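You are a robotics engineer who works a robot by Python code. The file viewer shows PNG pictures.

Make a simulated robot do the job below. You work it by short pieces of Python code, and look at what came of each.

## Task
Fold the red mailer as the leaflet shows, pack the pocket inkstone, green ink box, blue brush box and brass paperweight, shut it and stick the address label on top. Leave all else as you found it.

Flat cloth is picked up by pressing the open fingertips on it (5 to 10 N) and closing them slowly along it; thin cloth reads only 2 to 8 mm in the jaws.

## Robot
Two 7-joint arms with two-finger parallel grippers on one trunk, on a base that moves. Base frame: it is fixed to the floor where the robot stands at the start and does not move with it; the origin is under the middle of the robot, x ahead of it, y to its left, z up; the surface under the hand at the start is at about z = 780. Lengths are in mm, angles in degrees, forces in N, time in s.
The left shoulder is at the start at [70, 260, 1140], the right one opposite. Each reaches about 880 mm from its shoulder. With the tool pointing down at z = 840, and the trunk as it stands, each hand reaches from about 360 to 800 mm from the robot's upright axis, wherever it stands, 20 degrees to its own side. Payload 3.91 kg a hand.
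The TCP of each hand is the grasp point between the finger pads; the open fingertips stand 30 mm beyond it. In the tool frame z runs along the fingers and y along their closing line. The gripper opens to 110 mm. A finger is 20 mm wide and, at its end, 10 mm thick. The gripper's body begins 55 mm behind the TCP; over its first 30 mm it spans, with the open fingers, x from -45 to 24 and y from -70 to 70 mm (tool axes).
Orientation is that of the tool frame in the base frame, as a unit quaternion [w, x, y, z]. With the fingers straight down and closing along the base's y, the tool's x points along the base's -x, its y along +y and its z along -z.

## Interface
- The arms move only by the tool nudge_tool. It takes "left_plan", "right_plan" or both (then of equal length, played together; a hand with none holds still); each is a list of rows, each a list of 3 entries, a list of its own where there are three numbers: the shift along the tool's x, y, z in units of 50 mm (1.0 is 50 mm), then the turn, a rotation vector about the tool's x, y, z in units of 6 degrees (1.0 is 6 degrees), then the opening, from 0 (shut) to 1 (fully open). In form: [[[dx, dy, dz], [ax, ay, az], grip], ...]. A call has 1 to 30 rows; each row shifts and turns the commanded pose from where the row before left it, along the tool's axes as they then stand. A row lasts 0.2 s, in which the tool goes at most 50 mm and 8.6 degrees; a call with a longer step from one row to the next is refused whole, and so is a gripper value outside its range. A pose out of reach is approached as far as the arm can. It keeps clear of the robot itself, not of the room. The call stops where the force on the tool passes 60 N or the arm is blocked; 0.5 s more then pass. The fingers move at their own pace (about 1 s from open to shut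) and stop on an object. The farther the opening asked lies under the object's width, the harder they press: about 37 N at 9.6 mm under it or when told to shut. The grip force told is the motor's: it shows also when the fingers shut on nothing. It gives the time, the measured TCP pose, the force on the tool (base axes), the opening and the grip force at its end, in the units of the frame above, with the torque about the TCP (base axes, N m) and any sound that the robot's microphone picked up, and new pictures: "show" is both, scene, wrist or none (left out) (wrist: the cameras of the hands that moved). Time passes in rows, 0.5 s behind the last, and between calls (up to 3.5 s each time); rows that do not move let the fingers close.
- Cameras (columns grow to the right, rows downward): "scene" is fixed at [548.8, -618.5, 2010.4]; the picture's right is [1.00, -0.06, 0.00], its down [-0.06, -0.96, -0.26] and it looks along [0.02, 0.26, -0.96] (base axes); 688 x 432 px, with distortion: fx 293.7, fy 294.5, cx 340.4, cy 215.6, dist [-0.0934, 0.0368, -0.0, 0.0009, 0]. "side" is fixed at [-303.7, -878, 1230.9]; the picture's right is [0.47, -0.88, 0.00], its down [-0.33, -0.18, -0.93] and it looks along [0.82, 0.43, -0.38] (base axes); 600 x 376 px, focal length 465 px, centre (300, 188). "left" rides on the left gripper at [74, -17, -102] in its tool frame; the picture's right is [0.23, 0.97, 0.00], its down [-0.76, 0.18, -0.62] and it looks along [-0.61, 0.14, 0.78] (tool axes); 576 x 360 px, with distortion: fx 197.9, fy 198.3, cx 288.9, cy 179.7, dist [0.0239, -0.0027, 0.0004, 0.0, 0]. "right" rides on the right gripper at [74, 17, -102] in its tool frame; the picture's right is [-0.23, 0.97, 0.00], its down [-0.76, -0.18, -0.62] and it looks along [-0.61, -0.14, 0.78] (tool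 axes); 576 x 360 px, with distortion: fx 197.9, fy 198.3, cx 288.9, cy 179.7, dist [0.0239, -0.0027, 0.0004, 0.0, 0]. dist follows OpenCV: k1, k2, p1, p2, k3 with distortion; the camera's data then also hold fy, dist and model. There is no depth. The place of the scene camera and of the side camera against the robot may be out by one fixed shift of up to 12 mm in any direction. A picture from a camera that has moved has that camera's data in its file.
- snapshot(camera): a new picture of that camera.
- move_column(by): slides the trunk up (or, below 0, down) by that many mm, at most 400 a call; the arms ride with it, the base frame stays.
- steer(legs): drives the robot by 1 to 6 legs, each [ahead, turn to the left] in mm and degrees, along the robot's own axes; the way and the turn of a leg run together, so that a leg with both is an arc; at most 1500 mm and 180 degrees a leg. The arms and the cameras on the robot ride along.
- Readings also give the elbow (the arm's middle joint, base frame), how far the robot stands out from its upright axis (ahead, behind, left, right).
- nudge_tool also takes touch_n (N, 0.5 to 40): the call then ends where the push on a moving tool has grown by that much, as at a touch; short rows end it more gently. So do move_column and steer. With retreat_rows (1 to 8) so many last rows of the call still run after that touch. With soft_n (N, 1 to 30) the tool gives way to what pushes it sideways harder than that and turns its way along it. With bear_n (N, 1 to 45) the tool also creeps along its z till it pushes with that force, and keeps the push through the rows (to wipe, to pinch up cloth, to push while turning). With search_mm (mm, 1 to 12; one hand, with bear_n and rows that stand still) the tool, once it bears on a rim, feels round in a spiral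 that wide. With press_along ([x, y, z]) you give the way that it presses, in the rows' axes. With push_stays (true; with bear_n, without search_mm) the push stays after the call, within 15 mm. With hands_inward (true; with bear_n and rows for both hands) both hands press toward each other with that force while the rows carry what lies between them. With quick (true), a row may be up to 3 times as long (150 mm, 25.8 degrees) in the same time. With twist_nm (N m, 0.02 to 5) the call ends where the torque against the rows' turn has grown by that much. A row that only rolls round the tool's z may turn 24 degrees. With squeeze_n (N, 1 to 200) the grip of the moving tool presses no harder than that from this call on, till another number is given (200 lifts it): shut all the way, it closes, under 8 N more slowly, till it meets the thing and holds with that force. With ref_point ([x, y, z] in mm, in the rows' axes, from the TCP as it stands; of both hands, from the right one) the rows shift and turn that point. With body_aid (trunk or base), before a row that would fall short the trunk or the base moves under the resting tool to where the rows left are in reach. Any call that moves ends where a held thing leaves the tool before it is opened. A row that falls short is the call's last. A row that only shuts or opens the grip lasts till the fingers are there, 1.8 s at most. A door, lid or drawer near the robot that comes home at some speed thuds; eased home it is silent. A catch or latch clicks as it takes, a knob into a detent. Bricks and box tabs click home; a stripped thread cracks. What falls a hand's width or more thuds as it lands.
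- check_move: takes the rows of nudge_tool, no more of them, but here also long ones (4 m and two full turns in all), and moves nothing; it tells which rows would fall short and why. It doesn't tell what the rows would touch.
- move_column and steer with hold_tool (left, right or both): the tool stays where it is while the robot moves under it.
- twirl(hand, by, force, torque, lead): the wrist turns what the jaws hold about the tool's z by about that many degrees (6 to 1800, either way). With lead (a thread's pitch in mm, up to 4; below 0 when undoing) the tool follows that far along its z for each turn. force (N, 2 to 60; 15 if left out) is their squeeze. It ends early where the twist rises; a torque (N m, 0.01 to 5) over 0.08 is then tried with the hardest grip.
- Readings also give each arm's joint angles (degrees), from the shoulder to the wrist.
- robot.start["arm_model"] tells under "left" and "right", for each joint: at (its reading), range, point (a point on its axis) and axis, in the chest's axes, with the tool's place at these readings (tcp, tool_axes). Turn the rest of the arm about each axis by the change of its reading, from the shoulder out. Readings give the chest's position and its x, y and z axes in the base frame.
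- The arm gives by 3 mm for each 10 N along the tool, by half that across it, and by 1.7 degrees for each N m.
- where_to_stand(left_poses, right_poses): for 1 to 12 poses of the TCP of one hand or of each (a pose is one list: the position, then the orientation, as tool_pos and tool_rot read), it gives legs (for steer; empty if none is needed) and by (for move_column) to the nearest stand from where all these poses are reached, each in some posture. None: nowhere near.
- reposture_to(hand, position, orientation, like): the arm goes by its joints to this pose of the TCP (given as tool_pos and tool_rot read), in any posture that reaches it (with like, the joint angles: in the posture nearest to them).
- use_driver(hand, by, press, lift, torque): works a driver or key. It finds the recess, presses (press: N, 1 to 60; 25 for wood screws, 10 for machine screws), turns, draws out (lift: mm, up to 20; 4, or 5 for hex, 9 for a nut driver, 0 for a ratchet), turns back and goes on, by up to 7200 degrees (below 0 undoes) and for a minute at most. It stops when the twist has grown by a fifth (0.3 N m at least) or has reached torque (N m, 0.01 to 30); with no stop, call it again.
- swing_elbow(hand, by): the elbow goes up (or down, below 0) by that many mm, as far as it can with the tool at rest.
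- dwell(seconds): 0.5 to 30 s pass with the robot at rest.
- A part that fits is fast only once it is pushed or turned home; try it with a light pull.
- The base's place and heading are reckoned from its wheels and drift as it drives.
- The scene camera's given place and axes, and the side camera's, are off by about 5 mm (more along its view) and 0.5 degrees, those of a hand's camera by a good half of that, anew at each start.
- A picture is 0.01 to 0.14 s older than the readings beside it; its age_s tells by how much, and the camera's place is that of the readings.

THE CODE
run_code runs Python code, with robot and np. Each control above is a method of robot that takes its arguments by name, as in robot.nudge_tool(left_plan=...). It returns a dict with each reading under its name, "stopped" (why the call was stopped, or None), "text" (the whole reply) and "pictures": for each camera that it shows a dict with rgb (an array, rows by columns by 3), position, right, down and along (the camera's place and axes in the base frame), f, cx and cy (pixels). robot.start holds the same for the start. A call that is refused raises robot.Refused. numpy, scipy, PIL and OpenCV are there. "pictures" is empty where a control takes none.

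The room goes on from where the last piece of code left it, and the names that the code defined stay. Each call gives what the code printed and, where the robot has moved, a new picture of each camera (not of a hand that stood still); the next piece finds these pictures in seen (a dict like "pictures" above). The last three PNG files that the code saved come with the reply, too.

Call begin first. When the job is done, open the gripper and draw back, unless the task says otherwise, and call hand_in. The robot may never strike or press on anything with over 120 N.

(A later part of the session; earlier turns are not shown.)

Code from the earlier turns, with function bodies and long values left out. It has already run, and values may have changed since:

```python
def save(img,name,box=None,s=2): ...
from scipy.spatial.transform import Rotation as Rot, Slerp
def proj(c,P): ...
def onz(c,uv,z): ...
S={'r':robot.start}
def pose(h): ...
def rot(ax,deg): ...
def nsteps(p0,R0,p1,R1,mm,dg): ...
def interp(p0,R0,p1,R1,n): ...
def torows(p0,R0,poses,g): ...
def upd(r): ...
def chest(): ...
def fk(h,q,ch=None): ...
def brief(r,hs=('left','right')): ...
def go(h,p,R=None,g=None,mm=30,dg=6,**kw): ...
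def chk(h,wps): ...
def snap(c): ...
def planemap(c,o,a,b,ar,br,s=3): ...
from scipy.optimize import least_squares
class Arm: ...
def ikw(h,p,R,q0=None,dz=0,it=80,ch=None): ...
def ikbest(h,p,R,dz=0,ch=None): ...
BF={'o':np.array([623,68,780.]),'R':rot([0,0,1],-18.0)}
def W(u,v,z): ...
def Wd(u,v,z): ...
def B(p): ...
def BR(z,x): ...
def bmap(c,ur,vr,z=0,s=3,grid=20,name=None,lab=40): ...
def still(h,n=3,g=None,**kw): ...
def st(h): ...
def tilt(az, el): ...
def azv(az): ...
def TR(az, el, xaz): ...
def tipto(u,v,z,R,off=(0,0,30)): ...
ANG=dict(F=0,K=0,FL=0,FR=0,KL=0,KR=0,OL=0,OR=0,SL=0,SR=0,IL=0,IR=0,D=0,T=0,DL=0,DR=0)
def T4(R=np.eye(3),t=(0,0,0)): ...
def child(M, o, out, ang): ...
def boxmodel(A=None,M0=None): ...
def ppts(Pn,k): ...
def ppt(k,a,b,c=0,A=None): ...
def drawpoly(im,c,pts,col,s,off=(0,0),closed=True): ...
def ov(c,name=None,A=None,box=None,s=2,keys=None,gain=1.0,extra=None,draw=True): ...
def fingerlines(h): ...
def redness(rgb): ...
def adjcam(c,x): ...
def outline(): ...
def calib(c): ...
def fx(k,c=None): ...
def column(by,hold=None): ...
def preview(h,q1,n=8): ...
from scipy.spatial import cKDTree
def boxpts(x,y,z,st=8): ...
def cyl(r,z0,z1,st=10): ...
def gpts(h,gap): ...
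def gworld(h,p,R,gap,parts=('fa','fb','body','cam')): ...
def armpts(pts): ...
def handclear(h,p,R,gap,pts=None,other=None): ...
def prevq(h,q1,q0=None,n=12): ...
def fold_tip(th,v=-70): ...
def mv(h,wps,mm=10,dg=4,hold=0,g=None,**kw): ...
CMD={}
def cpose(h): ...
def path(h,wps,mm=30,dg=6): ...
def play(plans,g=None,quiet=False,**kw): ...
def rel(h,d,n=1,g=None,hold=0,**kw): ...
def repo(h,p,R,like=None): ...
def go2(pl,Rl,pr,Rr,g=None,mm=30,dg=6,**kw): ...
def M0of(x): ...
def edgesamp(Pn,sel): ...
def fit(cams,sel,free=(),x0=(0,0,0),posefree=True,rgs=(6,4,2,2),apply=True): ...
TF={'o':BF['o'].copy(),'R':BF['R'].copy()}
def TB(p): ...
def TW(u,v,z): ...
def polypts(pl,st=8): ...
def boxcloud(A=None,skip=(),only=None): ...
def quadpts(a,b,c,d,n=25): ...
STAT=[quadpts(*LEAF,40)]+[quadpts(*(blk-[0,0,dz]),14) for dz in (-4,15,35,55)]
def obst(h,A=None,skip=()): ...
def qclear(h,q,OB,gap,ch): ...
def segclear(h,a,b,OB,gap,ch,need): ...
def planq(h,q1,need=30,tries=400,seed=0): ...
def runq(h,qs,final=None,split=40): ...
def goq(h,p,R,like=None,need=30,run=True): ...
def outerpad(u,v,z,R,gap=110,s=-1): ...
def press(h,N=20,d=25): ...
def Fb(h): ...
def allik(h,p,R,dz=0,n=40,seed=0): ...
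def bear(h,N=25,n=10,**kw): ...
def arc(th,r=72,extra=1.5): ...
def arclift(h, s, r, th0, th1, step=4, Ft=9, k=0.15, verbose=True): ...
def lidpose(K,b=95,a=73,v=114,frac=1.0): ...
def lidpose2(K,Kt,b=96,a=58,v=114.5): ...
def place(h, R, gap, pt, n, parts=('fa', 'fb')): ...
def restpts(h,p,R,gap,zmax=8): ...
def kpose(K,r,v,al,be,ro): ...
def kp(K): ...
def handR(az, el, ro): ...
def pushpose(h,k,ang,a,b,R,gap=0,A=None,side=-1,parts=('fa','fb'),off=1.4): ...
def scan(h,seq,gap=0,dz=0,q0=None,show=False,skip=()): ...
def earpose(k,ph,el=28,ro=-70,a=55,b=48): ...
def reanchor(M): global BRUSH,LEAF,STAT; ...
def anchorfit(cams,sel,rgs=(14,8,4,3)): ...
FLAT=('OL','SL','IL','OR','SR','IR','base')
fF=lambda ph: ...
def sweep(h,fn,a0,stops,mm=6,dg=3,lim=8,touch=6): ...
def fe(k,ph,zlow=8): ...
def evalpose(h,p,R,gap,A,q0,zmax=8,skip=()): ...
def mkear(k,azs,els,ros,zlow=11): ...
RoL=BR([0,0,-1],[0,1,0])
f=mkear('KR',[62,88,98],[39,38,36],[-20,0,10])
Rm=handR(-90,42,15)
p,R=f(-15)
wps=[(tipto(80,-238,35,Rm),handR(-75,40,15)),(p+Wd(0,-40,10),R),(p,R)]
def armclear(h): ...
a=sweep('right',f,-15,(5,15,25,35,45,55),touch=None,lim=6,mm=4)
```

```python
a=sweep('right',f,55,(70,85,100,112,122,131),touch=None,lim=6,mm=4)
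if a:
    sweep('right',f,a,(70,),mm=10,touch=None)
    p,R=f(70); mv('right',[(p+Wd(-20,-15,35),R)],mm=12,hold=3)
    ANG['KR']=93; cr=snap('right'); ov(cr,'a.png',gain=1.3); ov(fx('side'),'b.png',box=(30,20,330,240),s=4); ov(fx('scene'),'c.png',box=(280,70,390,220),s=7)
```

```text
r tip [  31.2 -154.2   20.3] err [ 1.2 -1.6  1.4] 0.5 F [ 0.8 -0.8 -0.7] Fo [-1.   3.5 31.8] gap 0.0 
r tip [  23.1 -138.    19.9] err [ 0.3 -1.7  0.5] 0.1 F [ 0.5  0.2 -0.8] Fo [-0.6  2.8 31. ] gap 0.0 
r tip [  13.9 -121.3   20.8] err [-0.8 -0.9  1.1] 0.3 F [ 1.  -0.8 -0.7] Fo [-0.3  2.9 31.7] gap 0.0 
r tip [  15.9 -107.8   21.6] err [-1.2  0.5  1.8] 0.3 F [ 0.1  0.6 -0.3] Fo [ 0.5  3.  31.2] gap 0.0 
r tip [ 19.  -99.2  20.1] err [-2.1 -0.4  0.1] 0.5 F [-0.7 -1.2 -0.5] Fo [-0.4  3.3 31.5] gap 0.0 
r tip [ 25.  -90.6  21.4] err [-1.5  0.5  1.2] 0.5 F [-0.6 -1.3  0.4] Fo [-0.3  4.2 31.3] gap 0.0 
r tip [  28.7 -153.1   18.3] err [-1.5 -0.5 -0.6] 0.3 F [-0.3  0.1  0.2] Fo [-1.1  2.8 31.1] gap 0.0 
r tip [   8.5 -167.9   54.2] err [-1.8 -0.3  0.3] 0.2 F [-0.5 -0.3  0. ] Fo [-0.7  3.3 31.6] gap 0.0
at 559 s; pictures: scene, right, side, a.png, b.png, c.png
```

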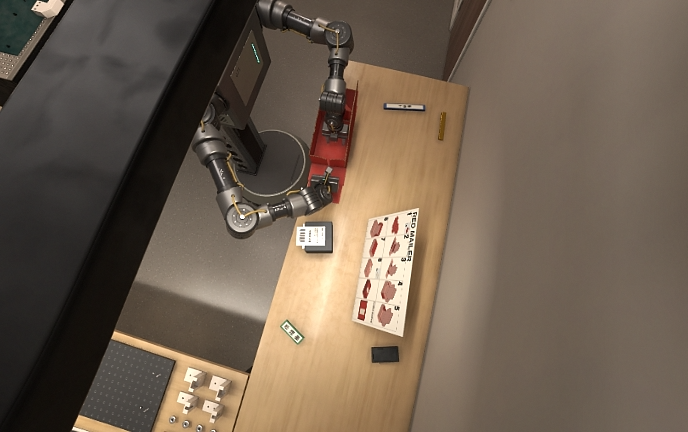

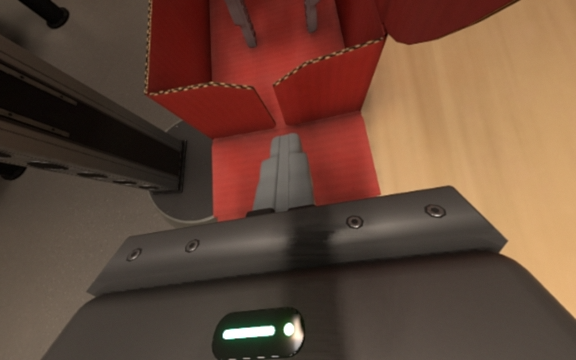

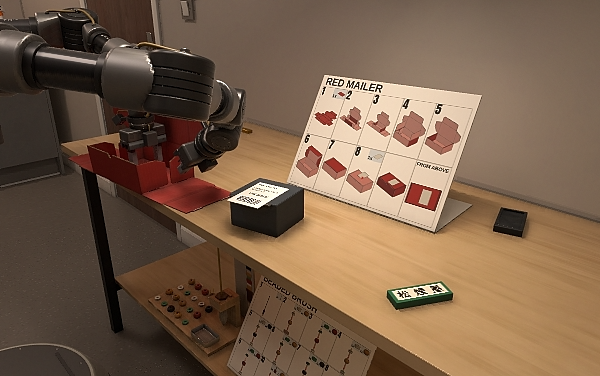

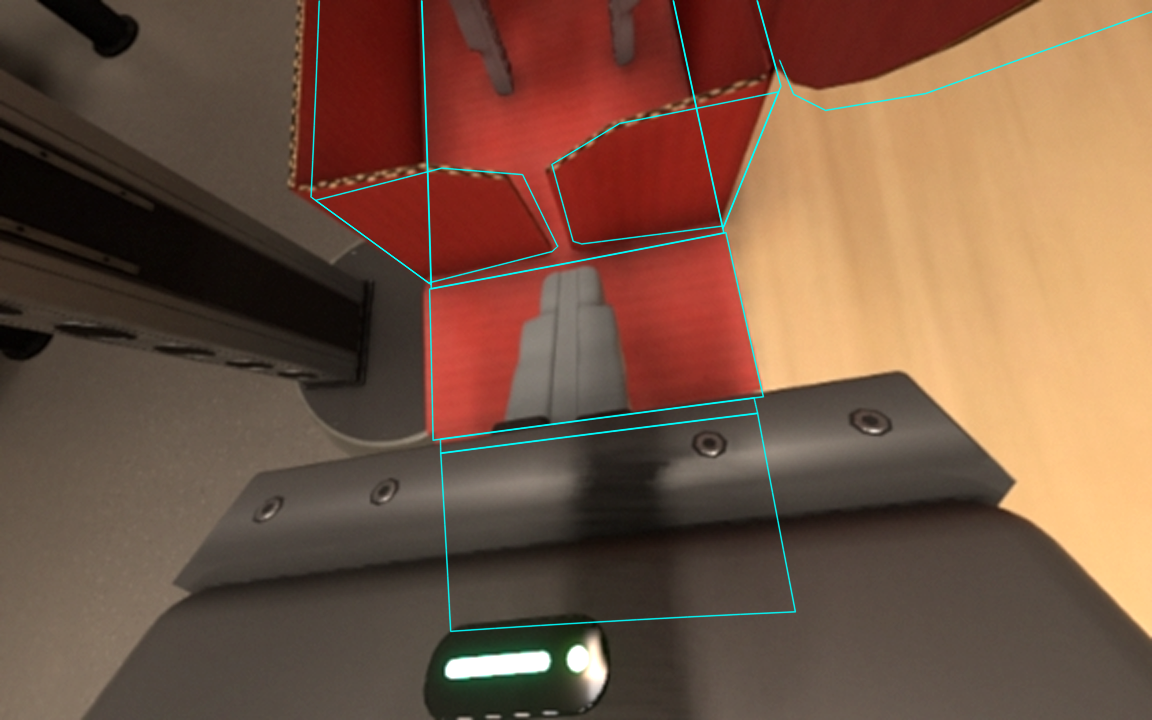

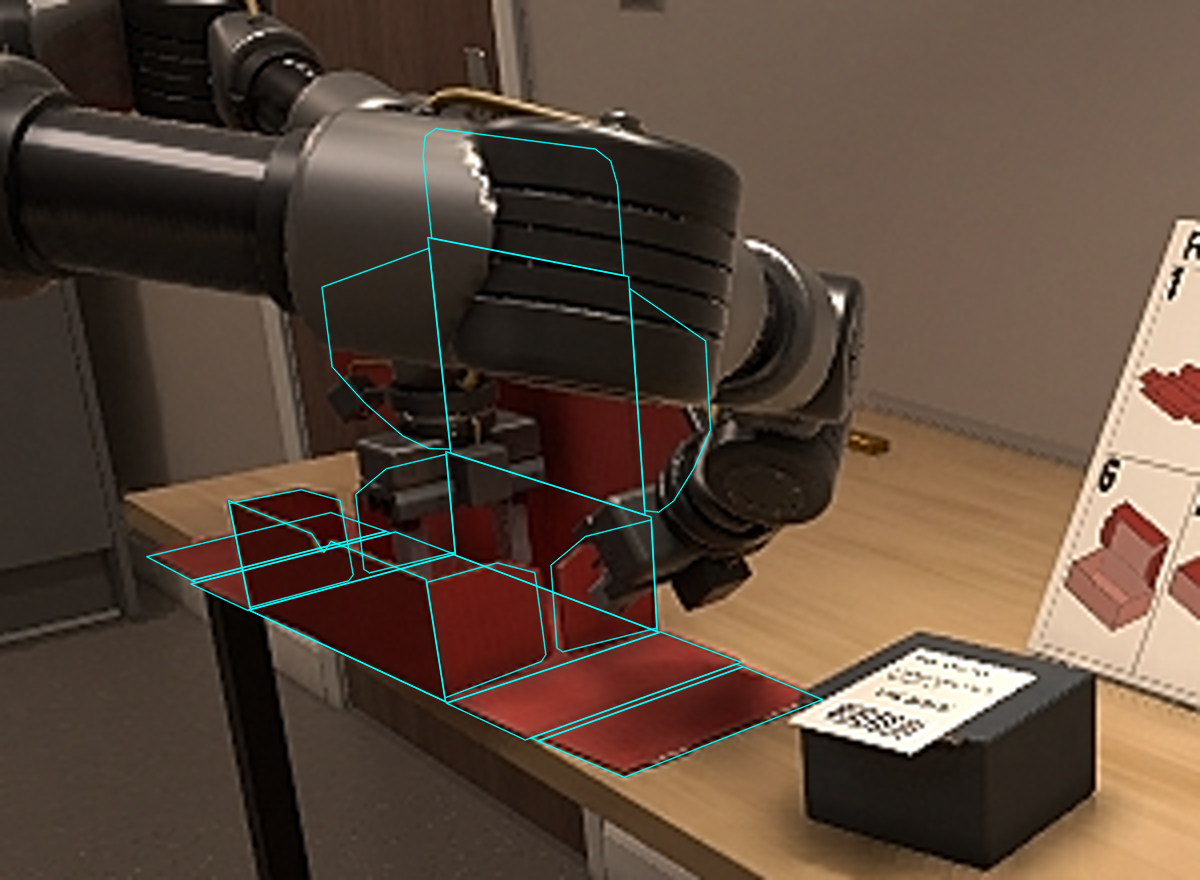

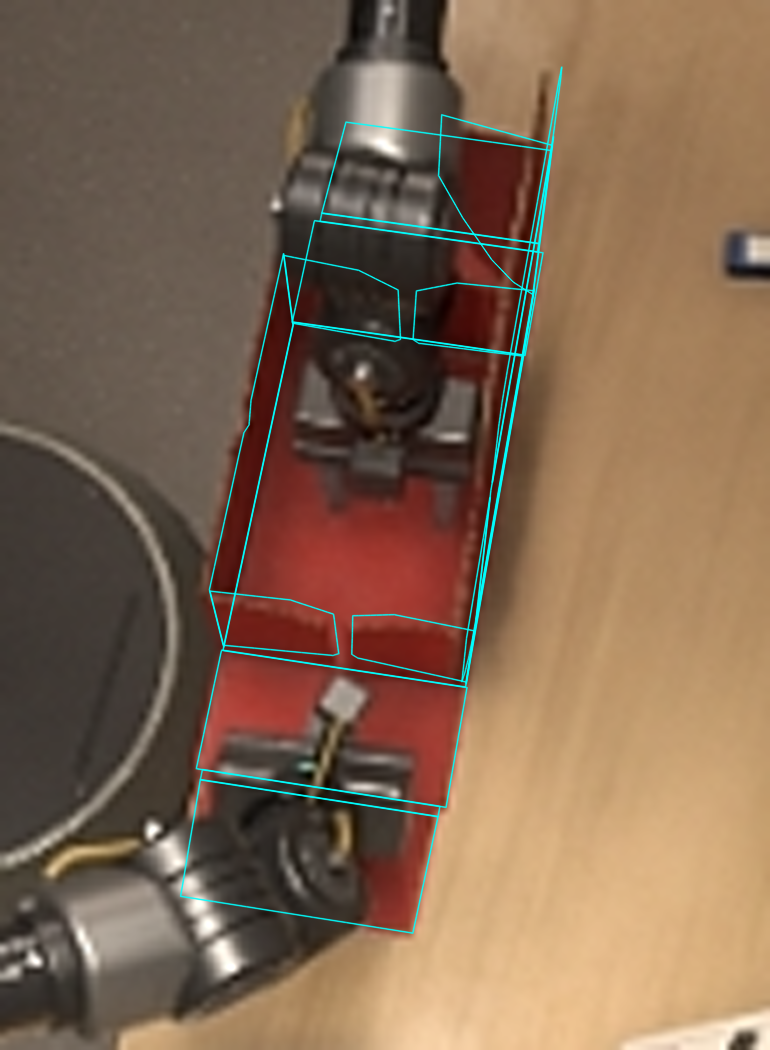

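```python
import inspect
def boxmodel(A=None,M0=None):
    A={**ANG,**(A or {})}; M=T4(BF['R'],W(0,0,0.9)) if M0 is None else M0; M=M@T4(t=(0,0,0.5)); Pn={}
    rect=lambda l,w,w2=None:[(0,-w),(l,-(w2 or w)),(l,(w2 or w)),(0,w)]
    Pn['base']=(M,[(-80,-125.5),(80,-125.5),(80,125.5),(-80,125.5)])
    F=child(M,(-80,0),(-1,0),A['F']); K=child(M,(80,0),(1,0),A['K'])
    Pn['F']=(F,[(0,-123),(82,-123),(82,-12),(71,0),(82,12),(82,123),(0,123)]); Pn['K']=(K,rect(82,123))
    ear=[(0,2.5),(72,2.5),(76,6),(76,64),(50,78),(0,80)]
    for nm,Wl,s in [('FL',F,-1),('FR',F,1),('KL',K,1),('KR',K,-1)]:
        Pn[nm]=(child(Wl,(0,122.5*s),(0,s),A[nm]),[(a,-s*b) for a,b in ear])
    for sd,s in [('L',1),('R',-1)]:
        O=child(M,(0,125.5*s),(0,s),A['O'+sd]); Sp=child(O,(83.5,0),(1,0),A['S'+sd]); I=child(Sp,(6.7,0),(1,0),A['I'+sd])
        Pn['O'+sd]=(O,rect(83.5,81)); Pn['S'+sd]=(Sp,rect(6.7,77)); Pn['I'+sd]=(I,rect(79,77,74))
    D=child(K,(82,0),(1,0),A['D']); Pn['D']=(D,rect(156.5,116))
    Pn['T']=(child(D,(156.5,0),(1,0),A['T']),[(0,-111.5),(56,-111.5),(70,-106),(76,-91),(76,91),(70,106),(56,111.5),(0,111.5)])
    df=[(0,3),(15,5),(32,16),(55,42),(73,70),(73,126),(0,149)]
    for nm,s in [('DL',1),('DR',-1)]:
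        Pn[nm]=(child(D,(0,116*s),(0,s),A[nm]),[(a,-s*b) for a,b in df])
    return Pn
_PP={k:polypts(v[1],6) for k,v in boxmodel().items()}
ANG.update(K=89,D=0,F=87)
CMD.clear(); rel('left',(0,0,15),n=2); CMD.clear()
mv('left',[(W(8,35,45),RoL),(W(8,35,36),RoL)],mm=12); bear('left',8)
Rv=BR([0,0,-1],[1,0,0])
p,R=cpose('right'); mv('right',[(p+Wd(0,-60,40),R)],mm=20)
goq('right',W(70,-275,110),Rv,like=[100,30,-125,85,-60,15,-30],need=30); armclear('right')
mv('right',[(W(94,-270,38),Rv)],mm=15,hold=2,touch_n=5); armclear('right')
ov(snap('right'),'a.png',extra=fingerlines('right'));
```

```text
l tip [ 5.7 36.   4.3] err [-2.3  0.8 -1.7] 0.5 F [0.8 0.4 0.5] Fo [ 0.8  0.2 -0.4] gap 59.9 
left B [ 6.5 36.9 32.2] z [-0.     0.003 -1.   ] x [0.006 1.    0.003] F [-1.1  1.6  7.6] gap 59.9
r tip [  10.2 -228.4   92. ] err [-1.   0.  -1.2] 0.0 F [-1.1  0.4  0.5] Fo [-0.1  1.9  8.3] gap 0.0 
goal q [ 110.   34. -125.   95.  -65.   14.  -35.] err 0.0 margin 19
via [ 107.   40. -120.   90.  -69.   22.  -54.] clear 69 24 24
right repo None [  59.9 -294.8  116.2] [105.0, 40.3, -116.5, 89.2, -71.3, 21.2, -54.9]
right repo None [  69.9 -275.   110.3] [108.3, 34.9, -122.7, 94.8, -66.9, 13.1, -36.4]
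static clearance arm 213 hand 113 elbow [-110. -406.  457.] [ 108.   35. -123.   95.  -67.   13.  -36.]
r tip [  94.8 -270.8    9.2] err [ 0.8 -0.8  1.2] 0.0 F [-0.1  0.1  0.5] Fo [-0.3  1.3  8.2] gap 0.0 
static clearance arm 158 hand 72 elbow [ -86. -385.  408.] [  99.   31. -124.   85.  -62.   10.  -40.]
at 573 s; pictures: scene, right, left, side, a.png
```

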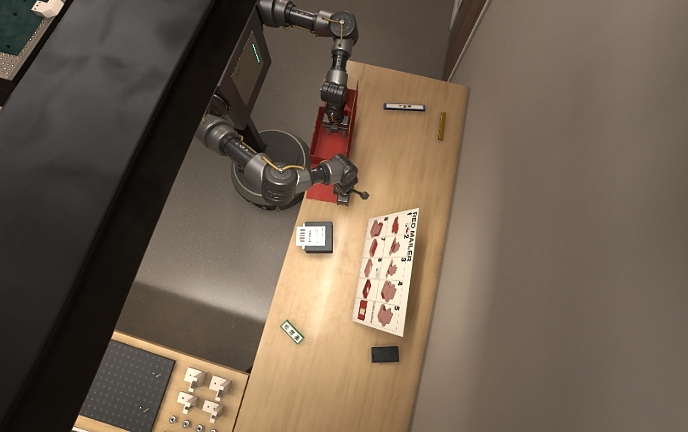

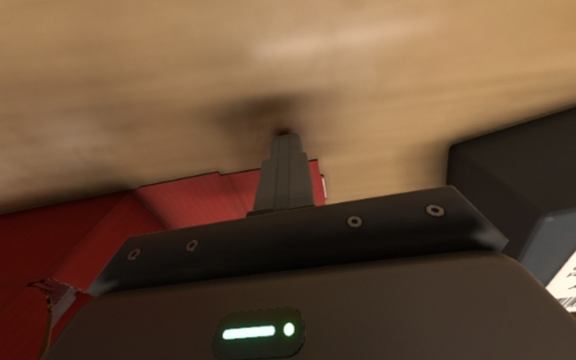

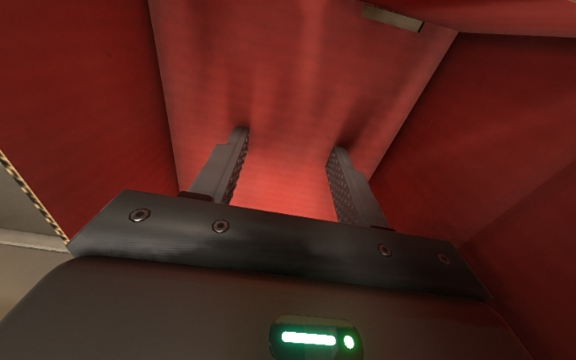

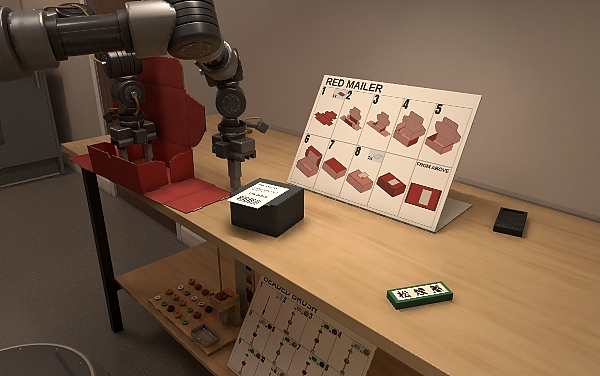

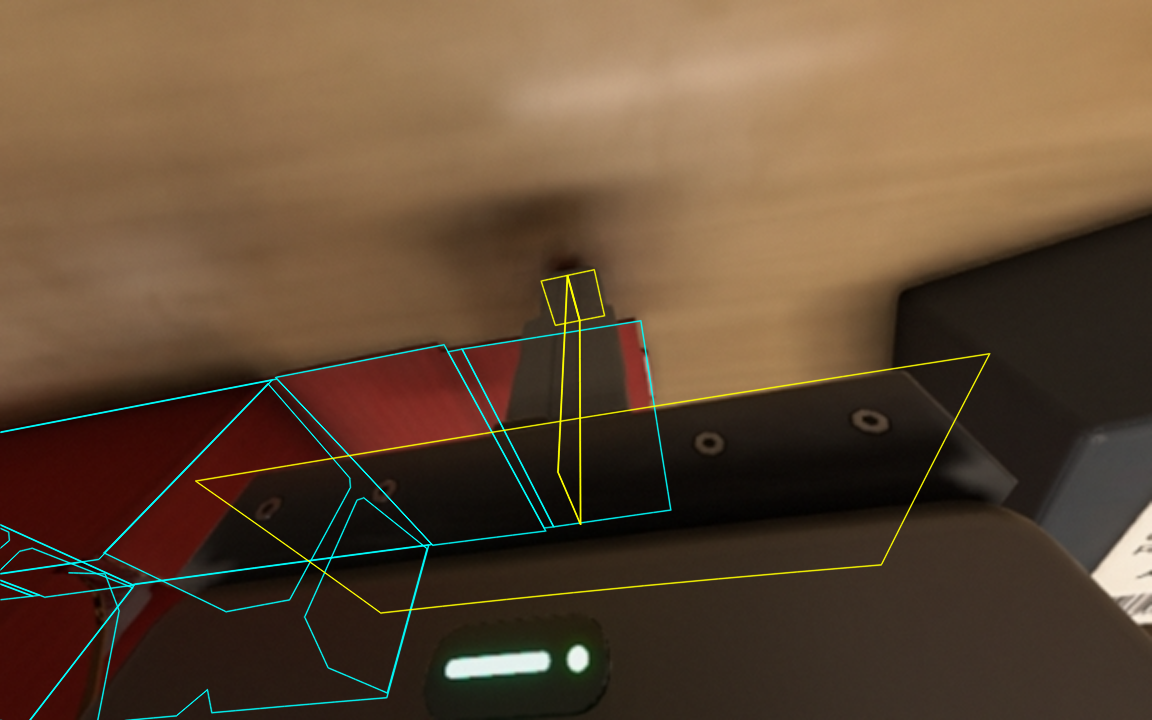

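```python
for i in range(9):
    rel('right',(0,0,-2 if i<3 else -1),hold=3)
    if Fb('right')[2]>1.5: break
st('right')
rel('right',(-22,0,0),n=6,hold=2); st('right'); st('left')
rel('right',(-23,2,0),n=6,hold=2); st('right'); st('left')
rel('right',(8,0,0),n=1); rel('right',(0,-10,70),n=3,hold=2)
cs=fx('scene'); cd=fx('side')
SELB={'T':[0,3,6],'DL':[3,4,5],'F':[1,4],'IR':[0,1,2],'IL':[0,1,2],'DR':[2,3,4,5]}
fit([cd,cs],SELB,free=('K','F'),x0=(-4,0,-6.5),rgs=(6,4,3,2,2))
print(TB(BF['o']),np.degrees(Rot.from_matrix(TF['R'].T@BF['R']).as_rotvec()))
ov(cd,'b.png',box=(30,20,330,240),s=4); ov(cs,'c.png',box=(280,70,390,220),s=7);
```

```text
right B [  93.4 -269.6   30.2] z [ 0.  0. -1.] x [1.    0.001 0.   ] F [-0.2 -1.   4.3] gap 0.0
right B [  74.2 -269.4   30.5] z [ 0.006 -0.001 -1.   ] x [1.    0.003 0.006] F [4.  0.6 3.2] gap 0.0
left B [ 6.  36.7 32.3] z [ 0.001  0.002 -1.   ] x [0.006 1.    0.002] F [-0.9  0.9  8.6] gap 59.9
right B [  50.7 -268.4   30.2] z [ 0.004 -0.002 -1.   ] x [1.    0.005 0.004] F [5.5 0.6 3.2] gap 0.0
left B [ 6.  36.7 32.2] z [ 0.001  0.004 -1.   ] x [0.006 1.    0.004] F [-3.3  1.7 10.5] gap 59.9
fit [-7.6  1.3 -5.7] {'K': 88.9, 'F': 85.8} n [73, 77] of 115 med 0.3
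[-74.16690401  -9.43934773   0.        ] [ 0.          0.         -0.47855198]
at 583 s; pictures: scene, right, side, b.png, c.png
```

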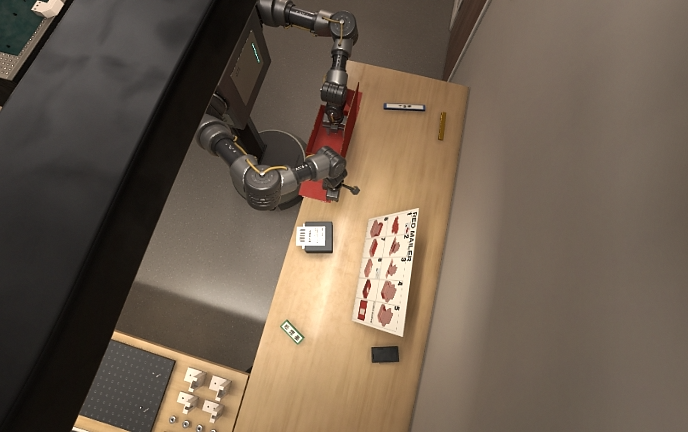

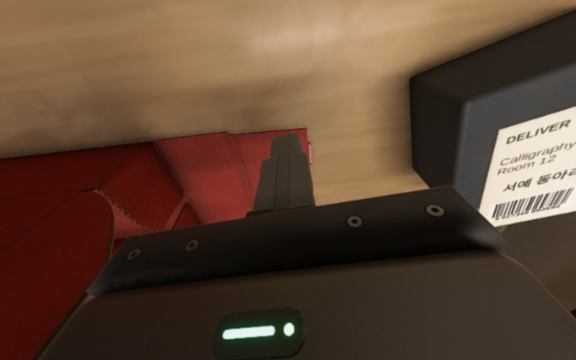

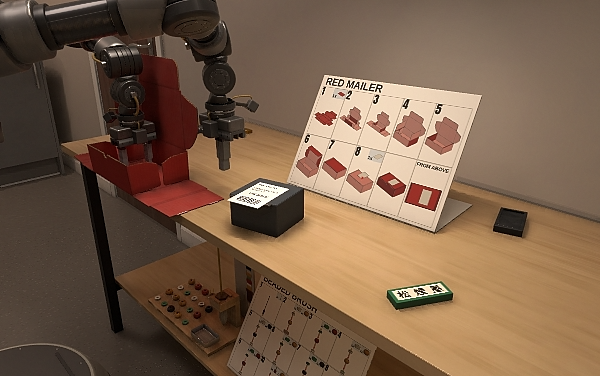

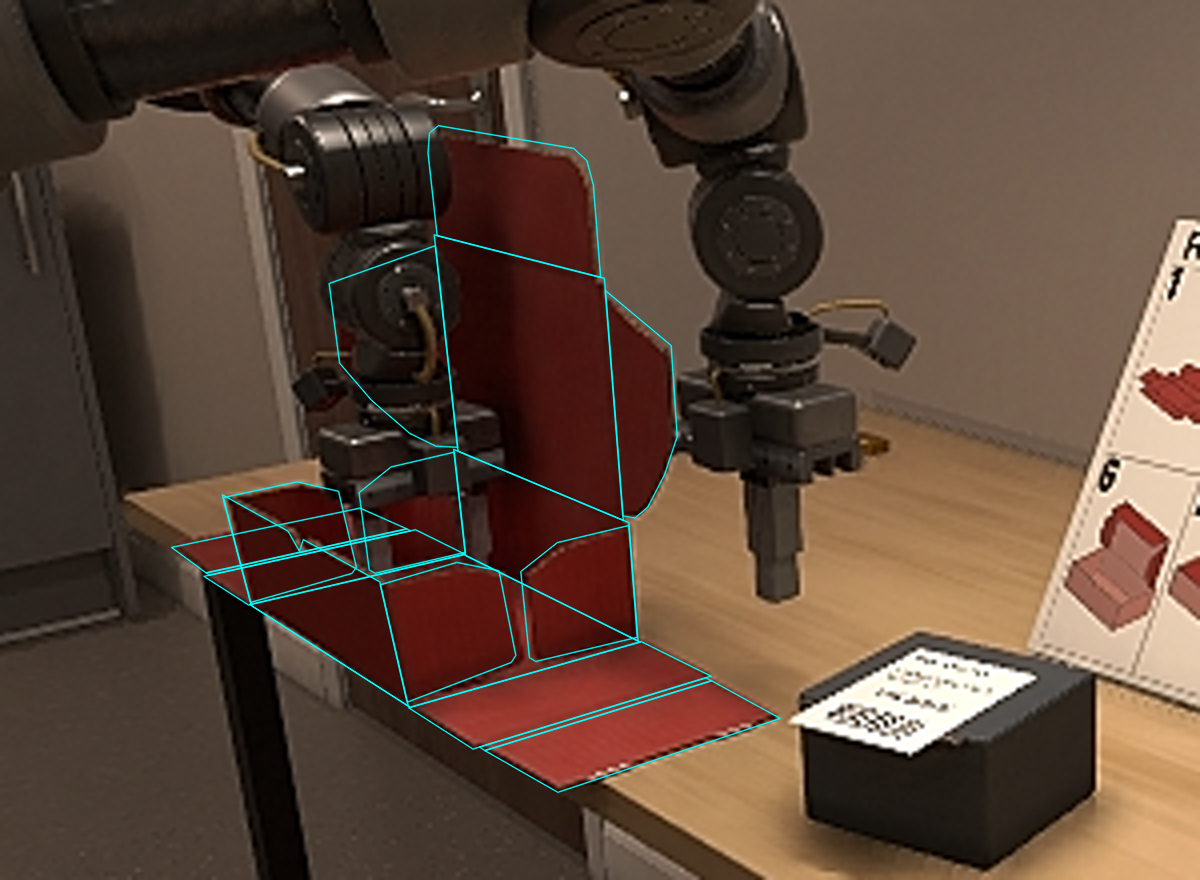

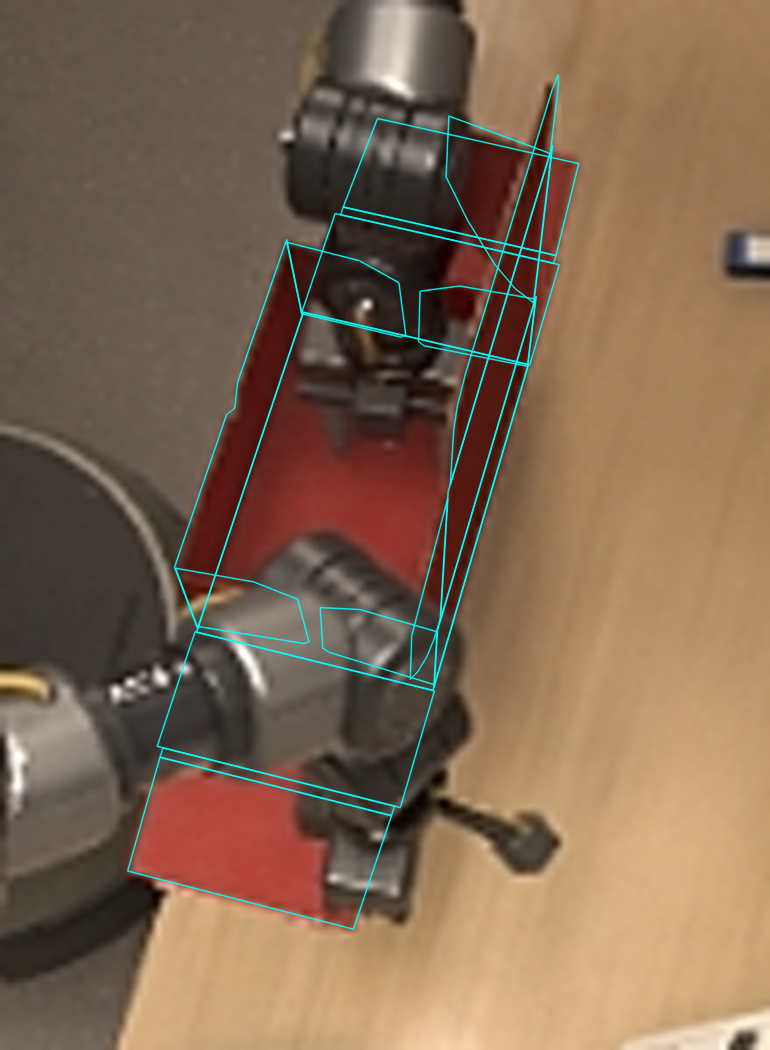

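```python
def sideR(s,el): return handR(90*s,el,-90*s)      # camera toward the back, jaws in the v-z plane
def upper(s,R): return 'fa' if (R[:,1]@Wd(0,-s,1))>0 else 'fb'
def lift_pose(s,O,u0=-70):
    h='left' if s>0 else 'right'; sd='L' if s>0 else 'R'
    el=np.interp(O,[0,15,40,90],[55,52,38,28]); R=sideR(s,el); u=np.interp(O,[14,45],[u0,-25])
    a=np.radians(O); d=Wd(0,s*np.cos(a),np.sin(a)); n=Wd(0,s*np.sin(a),-np.cos(a)); C=W(u,s*125.5,1.4)
    yup=R[:,1]*(1 if upper(s,R)=='fa' else -1)
    if O<=40:
        ovl=np.interp(O,[0,40],[21,18]); E=C+d*169+n*1.4; return E+R[:,2]*ovl-yup*10-R[:,2]*30,R
    r=np.interp(O,[40,55,85],[151,148,135]); return place(h,R,0,C+d*r+n*1.4,n,(upper(s,R),)),R
def roll_pose(s,th,u=-25,wA=127.6):
    h='left' if s>0 else 'right'; sd='L' if s>0 else 'R'
    el=np.interp(th,[90,140,180,220,255,270],[28,46,60,74,87,90]); R=sideR(s,el); b=(th-90)/2
    M=boxmodel({'O'+sd:90,'S'+sd:b,'I'+sd:b})['I'+sd][0]; n=-M[:3,2]; rho=np.interp(th,[90,200,270],[45,45,50])
    pt=M[:3,3]+M[:3,0]*rho+n*1.4; pt=pt+Wd(u-B(pt)[0],0,0)
    up=upper(s,R); yup=R[:,1]*(1 if up=='fa' else -1)
    p0=place(h,R,0,pt,n,(up,)); wB=s*B(p0+R[:,2]*30)[1]
    Gfit=(wA-wB)/np.sin(np.radians(el))
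    G=max(Gfit,np.interp(th,[90,110,150,172,200],[0,30,62,57,0]) if th<200 else 0); G=max(G,0)
    if th<150: G=np.interp(th,[90,110,150],[0,30,62])
    return p0-yup*G/2,R,G,{'O'+sd:90,'S'+sd:b,'I'+sd:b}
def scan2(h,seq,dz=0,q0=None,skip=()):
    cp,cR=chest(); S0=S['r']; S['r']=dict(S0); S['r']['chest position']=cp+[0,0,dz]
    try:
        q=ikbest(h,*seq[0][1:3])[1] if q0 is None else q0
        for nm,p,R,G,A in seq:
            q,e,m,c_,zt,pts=evalpose(h,p,R,G,A,q,skip=skip,zmax=-20); s=1 if h=='left' else -1
            yup=R[:,1]*(1 if upper(s,R)=='fa' else -1); Ap=B(p+R[:,2]*30-yup*G/2); Bp=B(p+R[:,2]*30+yup*G/2)
            print(nm,'G',round(G),'A',np.round(Ap),'B',np.round(Bp[1:]),np.round(q),'e',round(e),'m',round(m),'cl',round(c_),'z',round(zt),'oth',round(handclear(h,p,R,G,pts)))
    finally: S['r']=S0
seq=[(O,*lift_pose(-1,O),0,{'OR':max(O,0)}) for O in (-5,0,10,25,40,55,70,90)]+[(t,*roll_pose(-1,t)) for t in (90,110,130,150,165,180,200,220,240,255,270)]
scan2('right',seq,dz=100)
```

```text
-5 G 0 A [ -70. -290.  -38.] B [-290.  -38.] [ 50.  65. -91.  99. -38.  10. -64.] e 0 m 45 cl 8 z -4 oth 281
0 G 0 A [ -70. -291.  -23.] B [-291.  -23.] [ 51.  67. -91. 101. -39.  10. -62.] e 0 m 43 cl 14 z 11 oth 281
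10 G 0 A [ -70. -288.    7.] B [-288.    7.] [ 54.  69. -91. 105. -40.  12. -60.] e 0 m 39 cl 29 z 38 oth 282
25 G 0 A [ -54. -273.   51.] B [-273.   51.] [ 57.  70. -90. 105. -40.  20. -58.] e 0 m 39 cl 35 z 70 oth 260
40 G 0 A [ -32. -248.   90.] B [-248.   90.] [ 59.  69. -88. 104. -38.  28. -55.] e 0 m 40 cl 37 z 93 oth 232
55 G 0 A [ -25. -217.  114.] B [-217.  114.] [ 60.  68. -87. 107. -36.  27. -50.] e 0 m 37 cl 36 z 112 oth 201
70 G 0 A [ -25. -181.  125.] B [-181.  125.] [ 59.  66. -86. 110. -33.  25. -47.] e 0 m 34 cl 36 z 118 oth 165
90 G 0 A [ -25. -132.  128.] B [-132.  128.] [ 56.  61. -84. 111. -29.  22. -44.] e 0 m 33 cl 48 z 113 oth 117
90 G 0 A [ -25. -132.  128.] B [-132.  128.] [ 55.  61. -83. 111. -29.  22. -44.] e 0 m 33 cl 48 z 113 oth 117
110 G 30 A [ -25. -133.  102.] B [-116.  127.] [ 59.  59. -85. 113. -34.  14. -42.] e 0 m 31 cl 38 z 113 oth 100
130 G 46 A [ -25. -131.   88.] B [-100.  122.] [ 64.  56. -89. 115. -38.   6. -37.] e 0 m 29 cl 23 z 117 oth 83
150 G 62 A [ -25. -132.   73.] B [-85. 114.] [ 69.  52. -94. 117. -41.   0. -33.] e 0 m 27 cl 17 z 118 oth 68
165 G 60 A [ -25. -128.   69.] B [-79. 103.] [ 73.  48. -99. 117. -43.  -4. -28.] e 0 m 27 cl 16 z 119 oth 61
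180 G 60 A [ -25. -128.   61.] B [-76.  91.] [  77.   44. -102.  117.  -46.   -7.  -24.] e 0 m 27 cl 16 z 119 oth 57
200 G 55 A [ -25. -128.   53.] B [-77.  75.] [  80.   39. -107.  117.  -49.  -11.  -18.] e 0 m 27 cl 16 z 118 oth 59
220 G 46 A [ -25. -128.   46.] B [-83.  59.] [  83.   33. -112.  115.  -53.  -13.  -12.] e 0 m 29 cl 16 z 117 oth 63
240 G 34 A [ -25. -128.   41.] B [-94.  46.] [  86.   27. -116.  114.  -57.  -13.   -6.] e 0 m 27 cl 15 z 118 oth 52
255 G 23 A [ -25. -128.   38.] B [-105.   39.] [  88.   22. -120.  113.  -59.  -13.   -2.] e 0 m 25 cl 9 z 120 oth 48
270 G 10 A [ -25. -128.   35.] B [-117.   35.] [  89.   20. -121.  112.  -61.  -12.   -0.] e 0 m 23 cl 5 z 120 oth 50
at 583 s; pictures: none, as the robot has not moved
```

```python
RoL=BR([0,0,-1],[0,1,0])
CMD.clear(); rel('left',(0,0,15),n=2); CMD.clear()
column(100,'both'); CMD.clear()
mv('left',[(W(8,35,45),RoL),(W(8,35,36),RoL)],mm=12); bear('left',30)
p,R=lift_pose(-1,-2)
tr=cKDTree(np.vstack(STAT)); print([round(tr.query(gworld('right',p+Wd(*d),R,0))[0].min()) for d in [(0,0,0),(-32,0,0),(-32,0,60)]])
goq('right',p+Wd(-34,0,75),R,like=[55,68,-90,108,-40,10,-60],need=30)
mv('right',[(p+Wd(-32,0,0),R)],mm=12,hold=2,touch_n=5); armclear('right')
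ov(snap('right'),'a.png',extra=fingerlines('right'),gain=1.2);
```

```text
column None [117.9, 248.9, 1253.3] [-764.0, 176.0]
l tip [ 8.5 34.2  6.5] err [ 0.6 -0.8  0.5] 0.4 F [-0.3  0.2 -0.6] Fo [-0.1  0.3  0.5] gap 59.8 
left B [ 7.3 33.8 34. ] z [-0.     0.003 -1.   ] x [-0.006  1.     0.003] F [-1.7  4.2 30.8] gap 59.8
[12, 23, 54]
goal q [ 56.  75. -90. 115. -43.   8. -56.] err 0.0 margin 29
via [ 75.  59. -98. 103. -51.  -1. -50.] clear 22 22 46
right repo None [  36.2 -296.9   86.3] [76.0, 59.5, -98.8, 103.7, -51.7, -1.4, -49.5]
right repo None [-103.8 -307.9   71.1] [56.7, 75.3, -91.1, 115.7, -42.3, 7.6, -56.0]
r tip [-101.8 -287.7  -29.1] err [ 0.1  2.8 -0.2] 0.2 F [ 0.1 -0.6  0.2] Fo [-1.3  2.3 29.5] gap 0.0 
static clearance arm 88 hand 25 elbow [-251. -566.  365.] [ 49.  69. -93. 105. -35.   8. -63.]
at 597 s; pictures: scene, right, left, side, a.png
```

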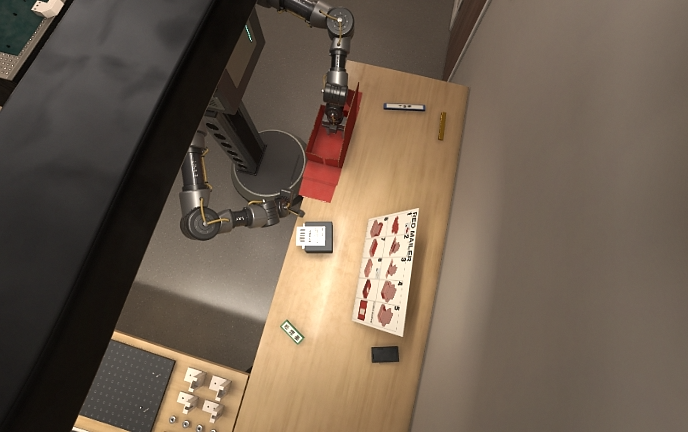

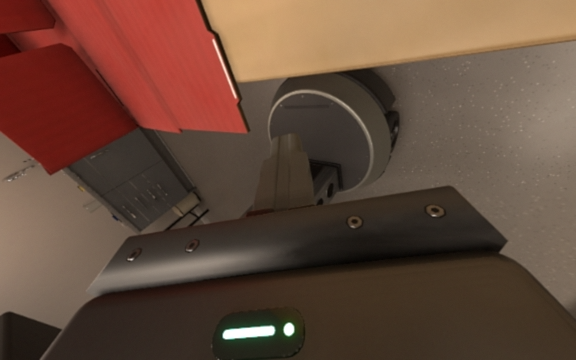

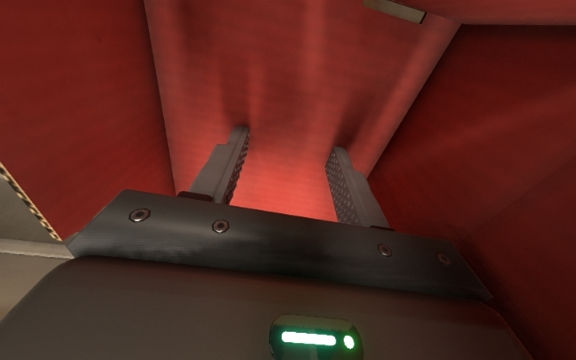

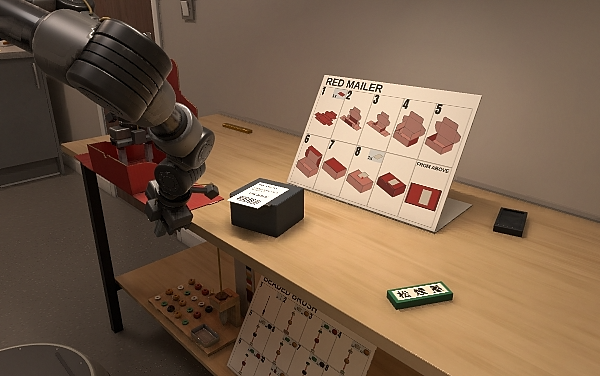

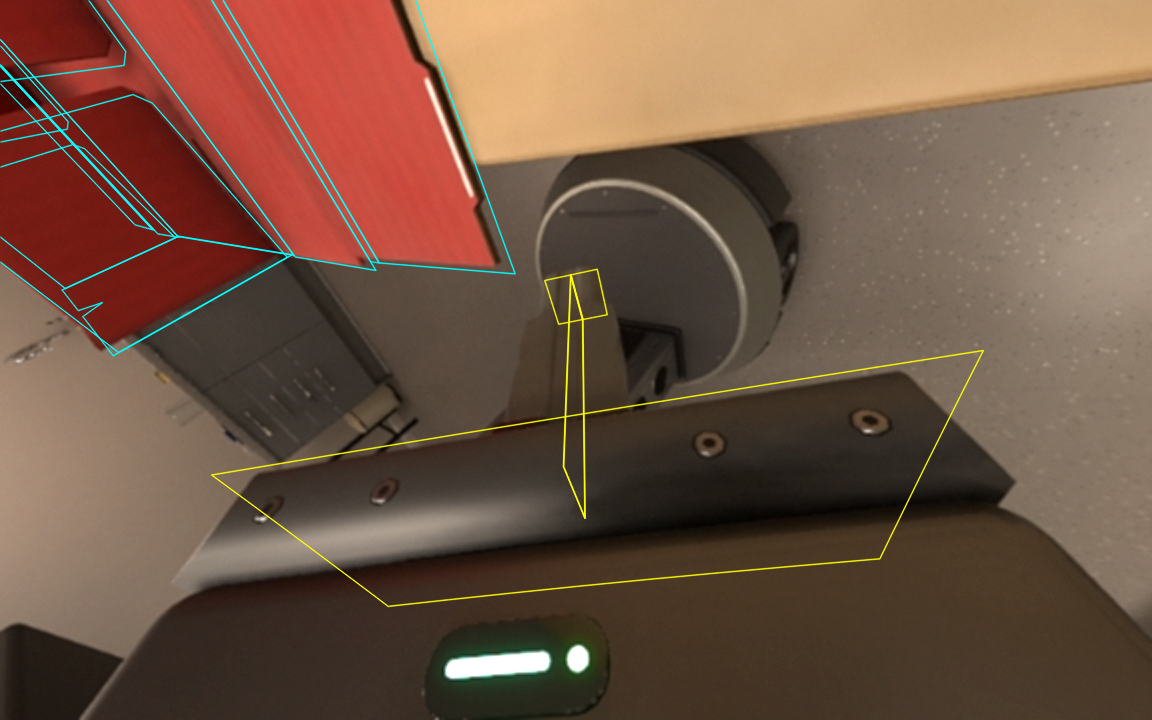

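```python
cr=snap('right'); print(np.round(B(onz(cr,[(249.5,132),(260,80),(400,61)],781.4)),1))
BF['o']=W(1,2,0)
fl=lambda O: lift_pose(-1,O)
mv('right',[fl(-2)],mm=6,hold=2,touch_n=4)
if not S['r']['stopped']:
    a=sweep('right',fl,-2,(3,8,14,22,30,40),touch=None,lim=9,mm=6)
    ov(snap('right'),'a.png',{'OR':a or 10},gain=1.2)
```

```text
[[ -71.6 -289.6    1.4]
 [ -44.6 -310.1    1.4]
 [ -43.5 -365.7    1.4]]
r tip [ -71.1 -290.1  -28.1] err [-1.2  0.5  0.8] 0.2 F [-0.4 -0.3 -0.1] Fo [-0.8  3.  30.3] gap 0.0 
r tip [ -69.5 -291.6  -14.1] err [ 0.4 -1.3 -0.3] 0.3 F [ 0.  -0.4 -0.3] Fo [-0.4  2.4 29.6] gap 0.0 
r tip [ -70.  -288.7    2.7] err [-0.1  0.2  1.4] 0.3 F [-0.9 -1.1  0.2] Fo [-1.   2.7 29. ] gap 0.0 
r tip [ -69.9 -285.3   19.5] err [0.  0.2 0.5] 0.2 F [-0.2 -0.2 -1.2] Fo [-0.2  1.9 29.5] gap 0.0 
r tip [ -57.5 -276.9   42.9] err [1.  0.3 0.5] 0.3 F [-0.1 -1.7 -0.7] Fo [ 1.2  1.9 29.9] gap 0.0 
r tip [ -46.7 -265.5   64.6] err [0.2 0.4 0.1] 0.2 F [-0.7 -0.5 -1. ] Fo [ 1.9  2.7 29.4] gap 0.0 
r tip [ -33.2 -246.3   89. ] err [-0.8  1.5 -1.1] 0.1 F [-0.6 -1.  -0.6] Fo [ 0.7  1.7 29.3] gap 0.0
at 608 s; pictures: scene, right, side, a.png
```

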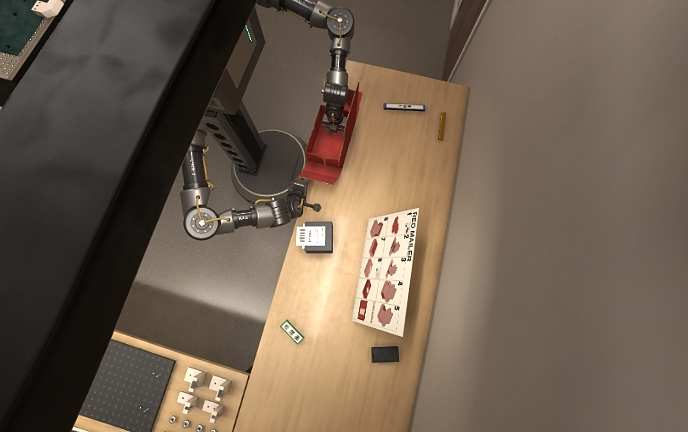

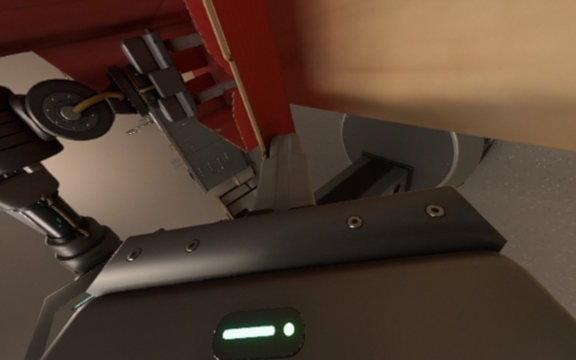

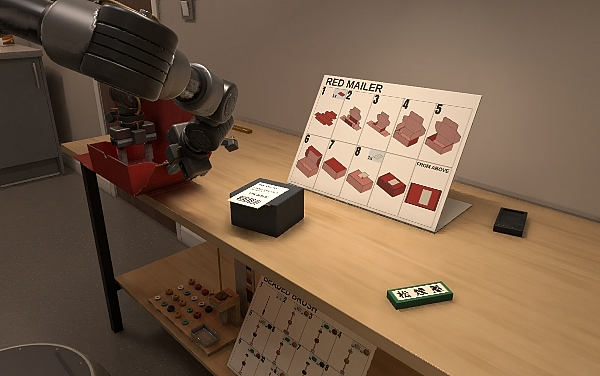

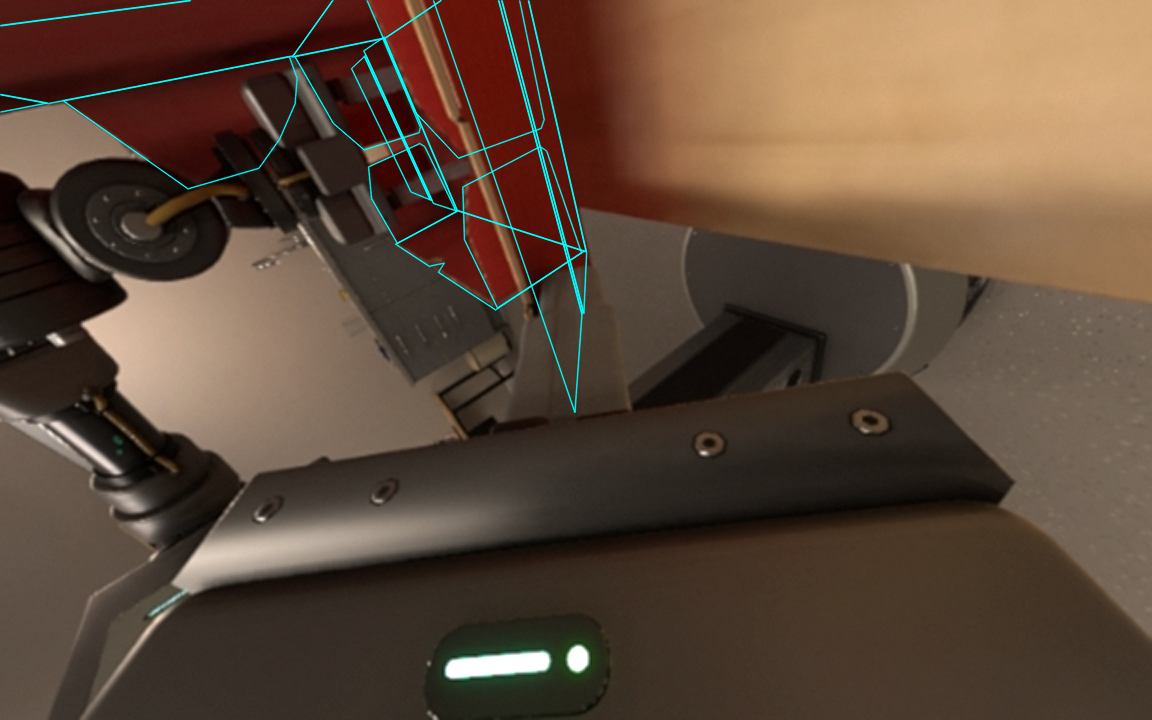

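```python
cr=snap('right'); cd=fx('side')
def fitpts(obs,free,x0):
    # obs: (camera, panel, a, b, (u,v)); free: list of tuples of angle names sharing one value
    def mk(x): return {k:v for ks,v in zip(free,x) for k in ks}
    f=lambda x: np.concatenate([proj(c,ppt(k,a,b,0,mk(x)))[0]-uv for c,k,a,b,uv in obs])
    o=least_squares(f,x0); print(mk(np.round(o.x,1).tolist()),np.round(o.fun,1)); return mk(o.x)
print(B(ppt('IR',79,74)),B(ppt('IR',79,-74)))
save(cd['rgb'],'a.png',(100,110,240,220),9); save(cr['rgb'],'b.png',(160,0,360,200),5)
```

```text
[  74.  -294.7    1.4] [ -74.  -294.7    1.4]
at 608 s; pictures: a.png, b.png
```

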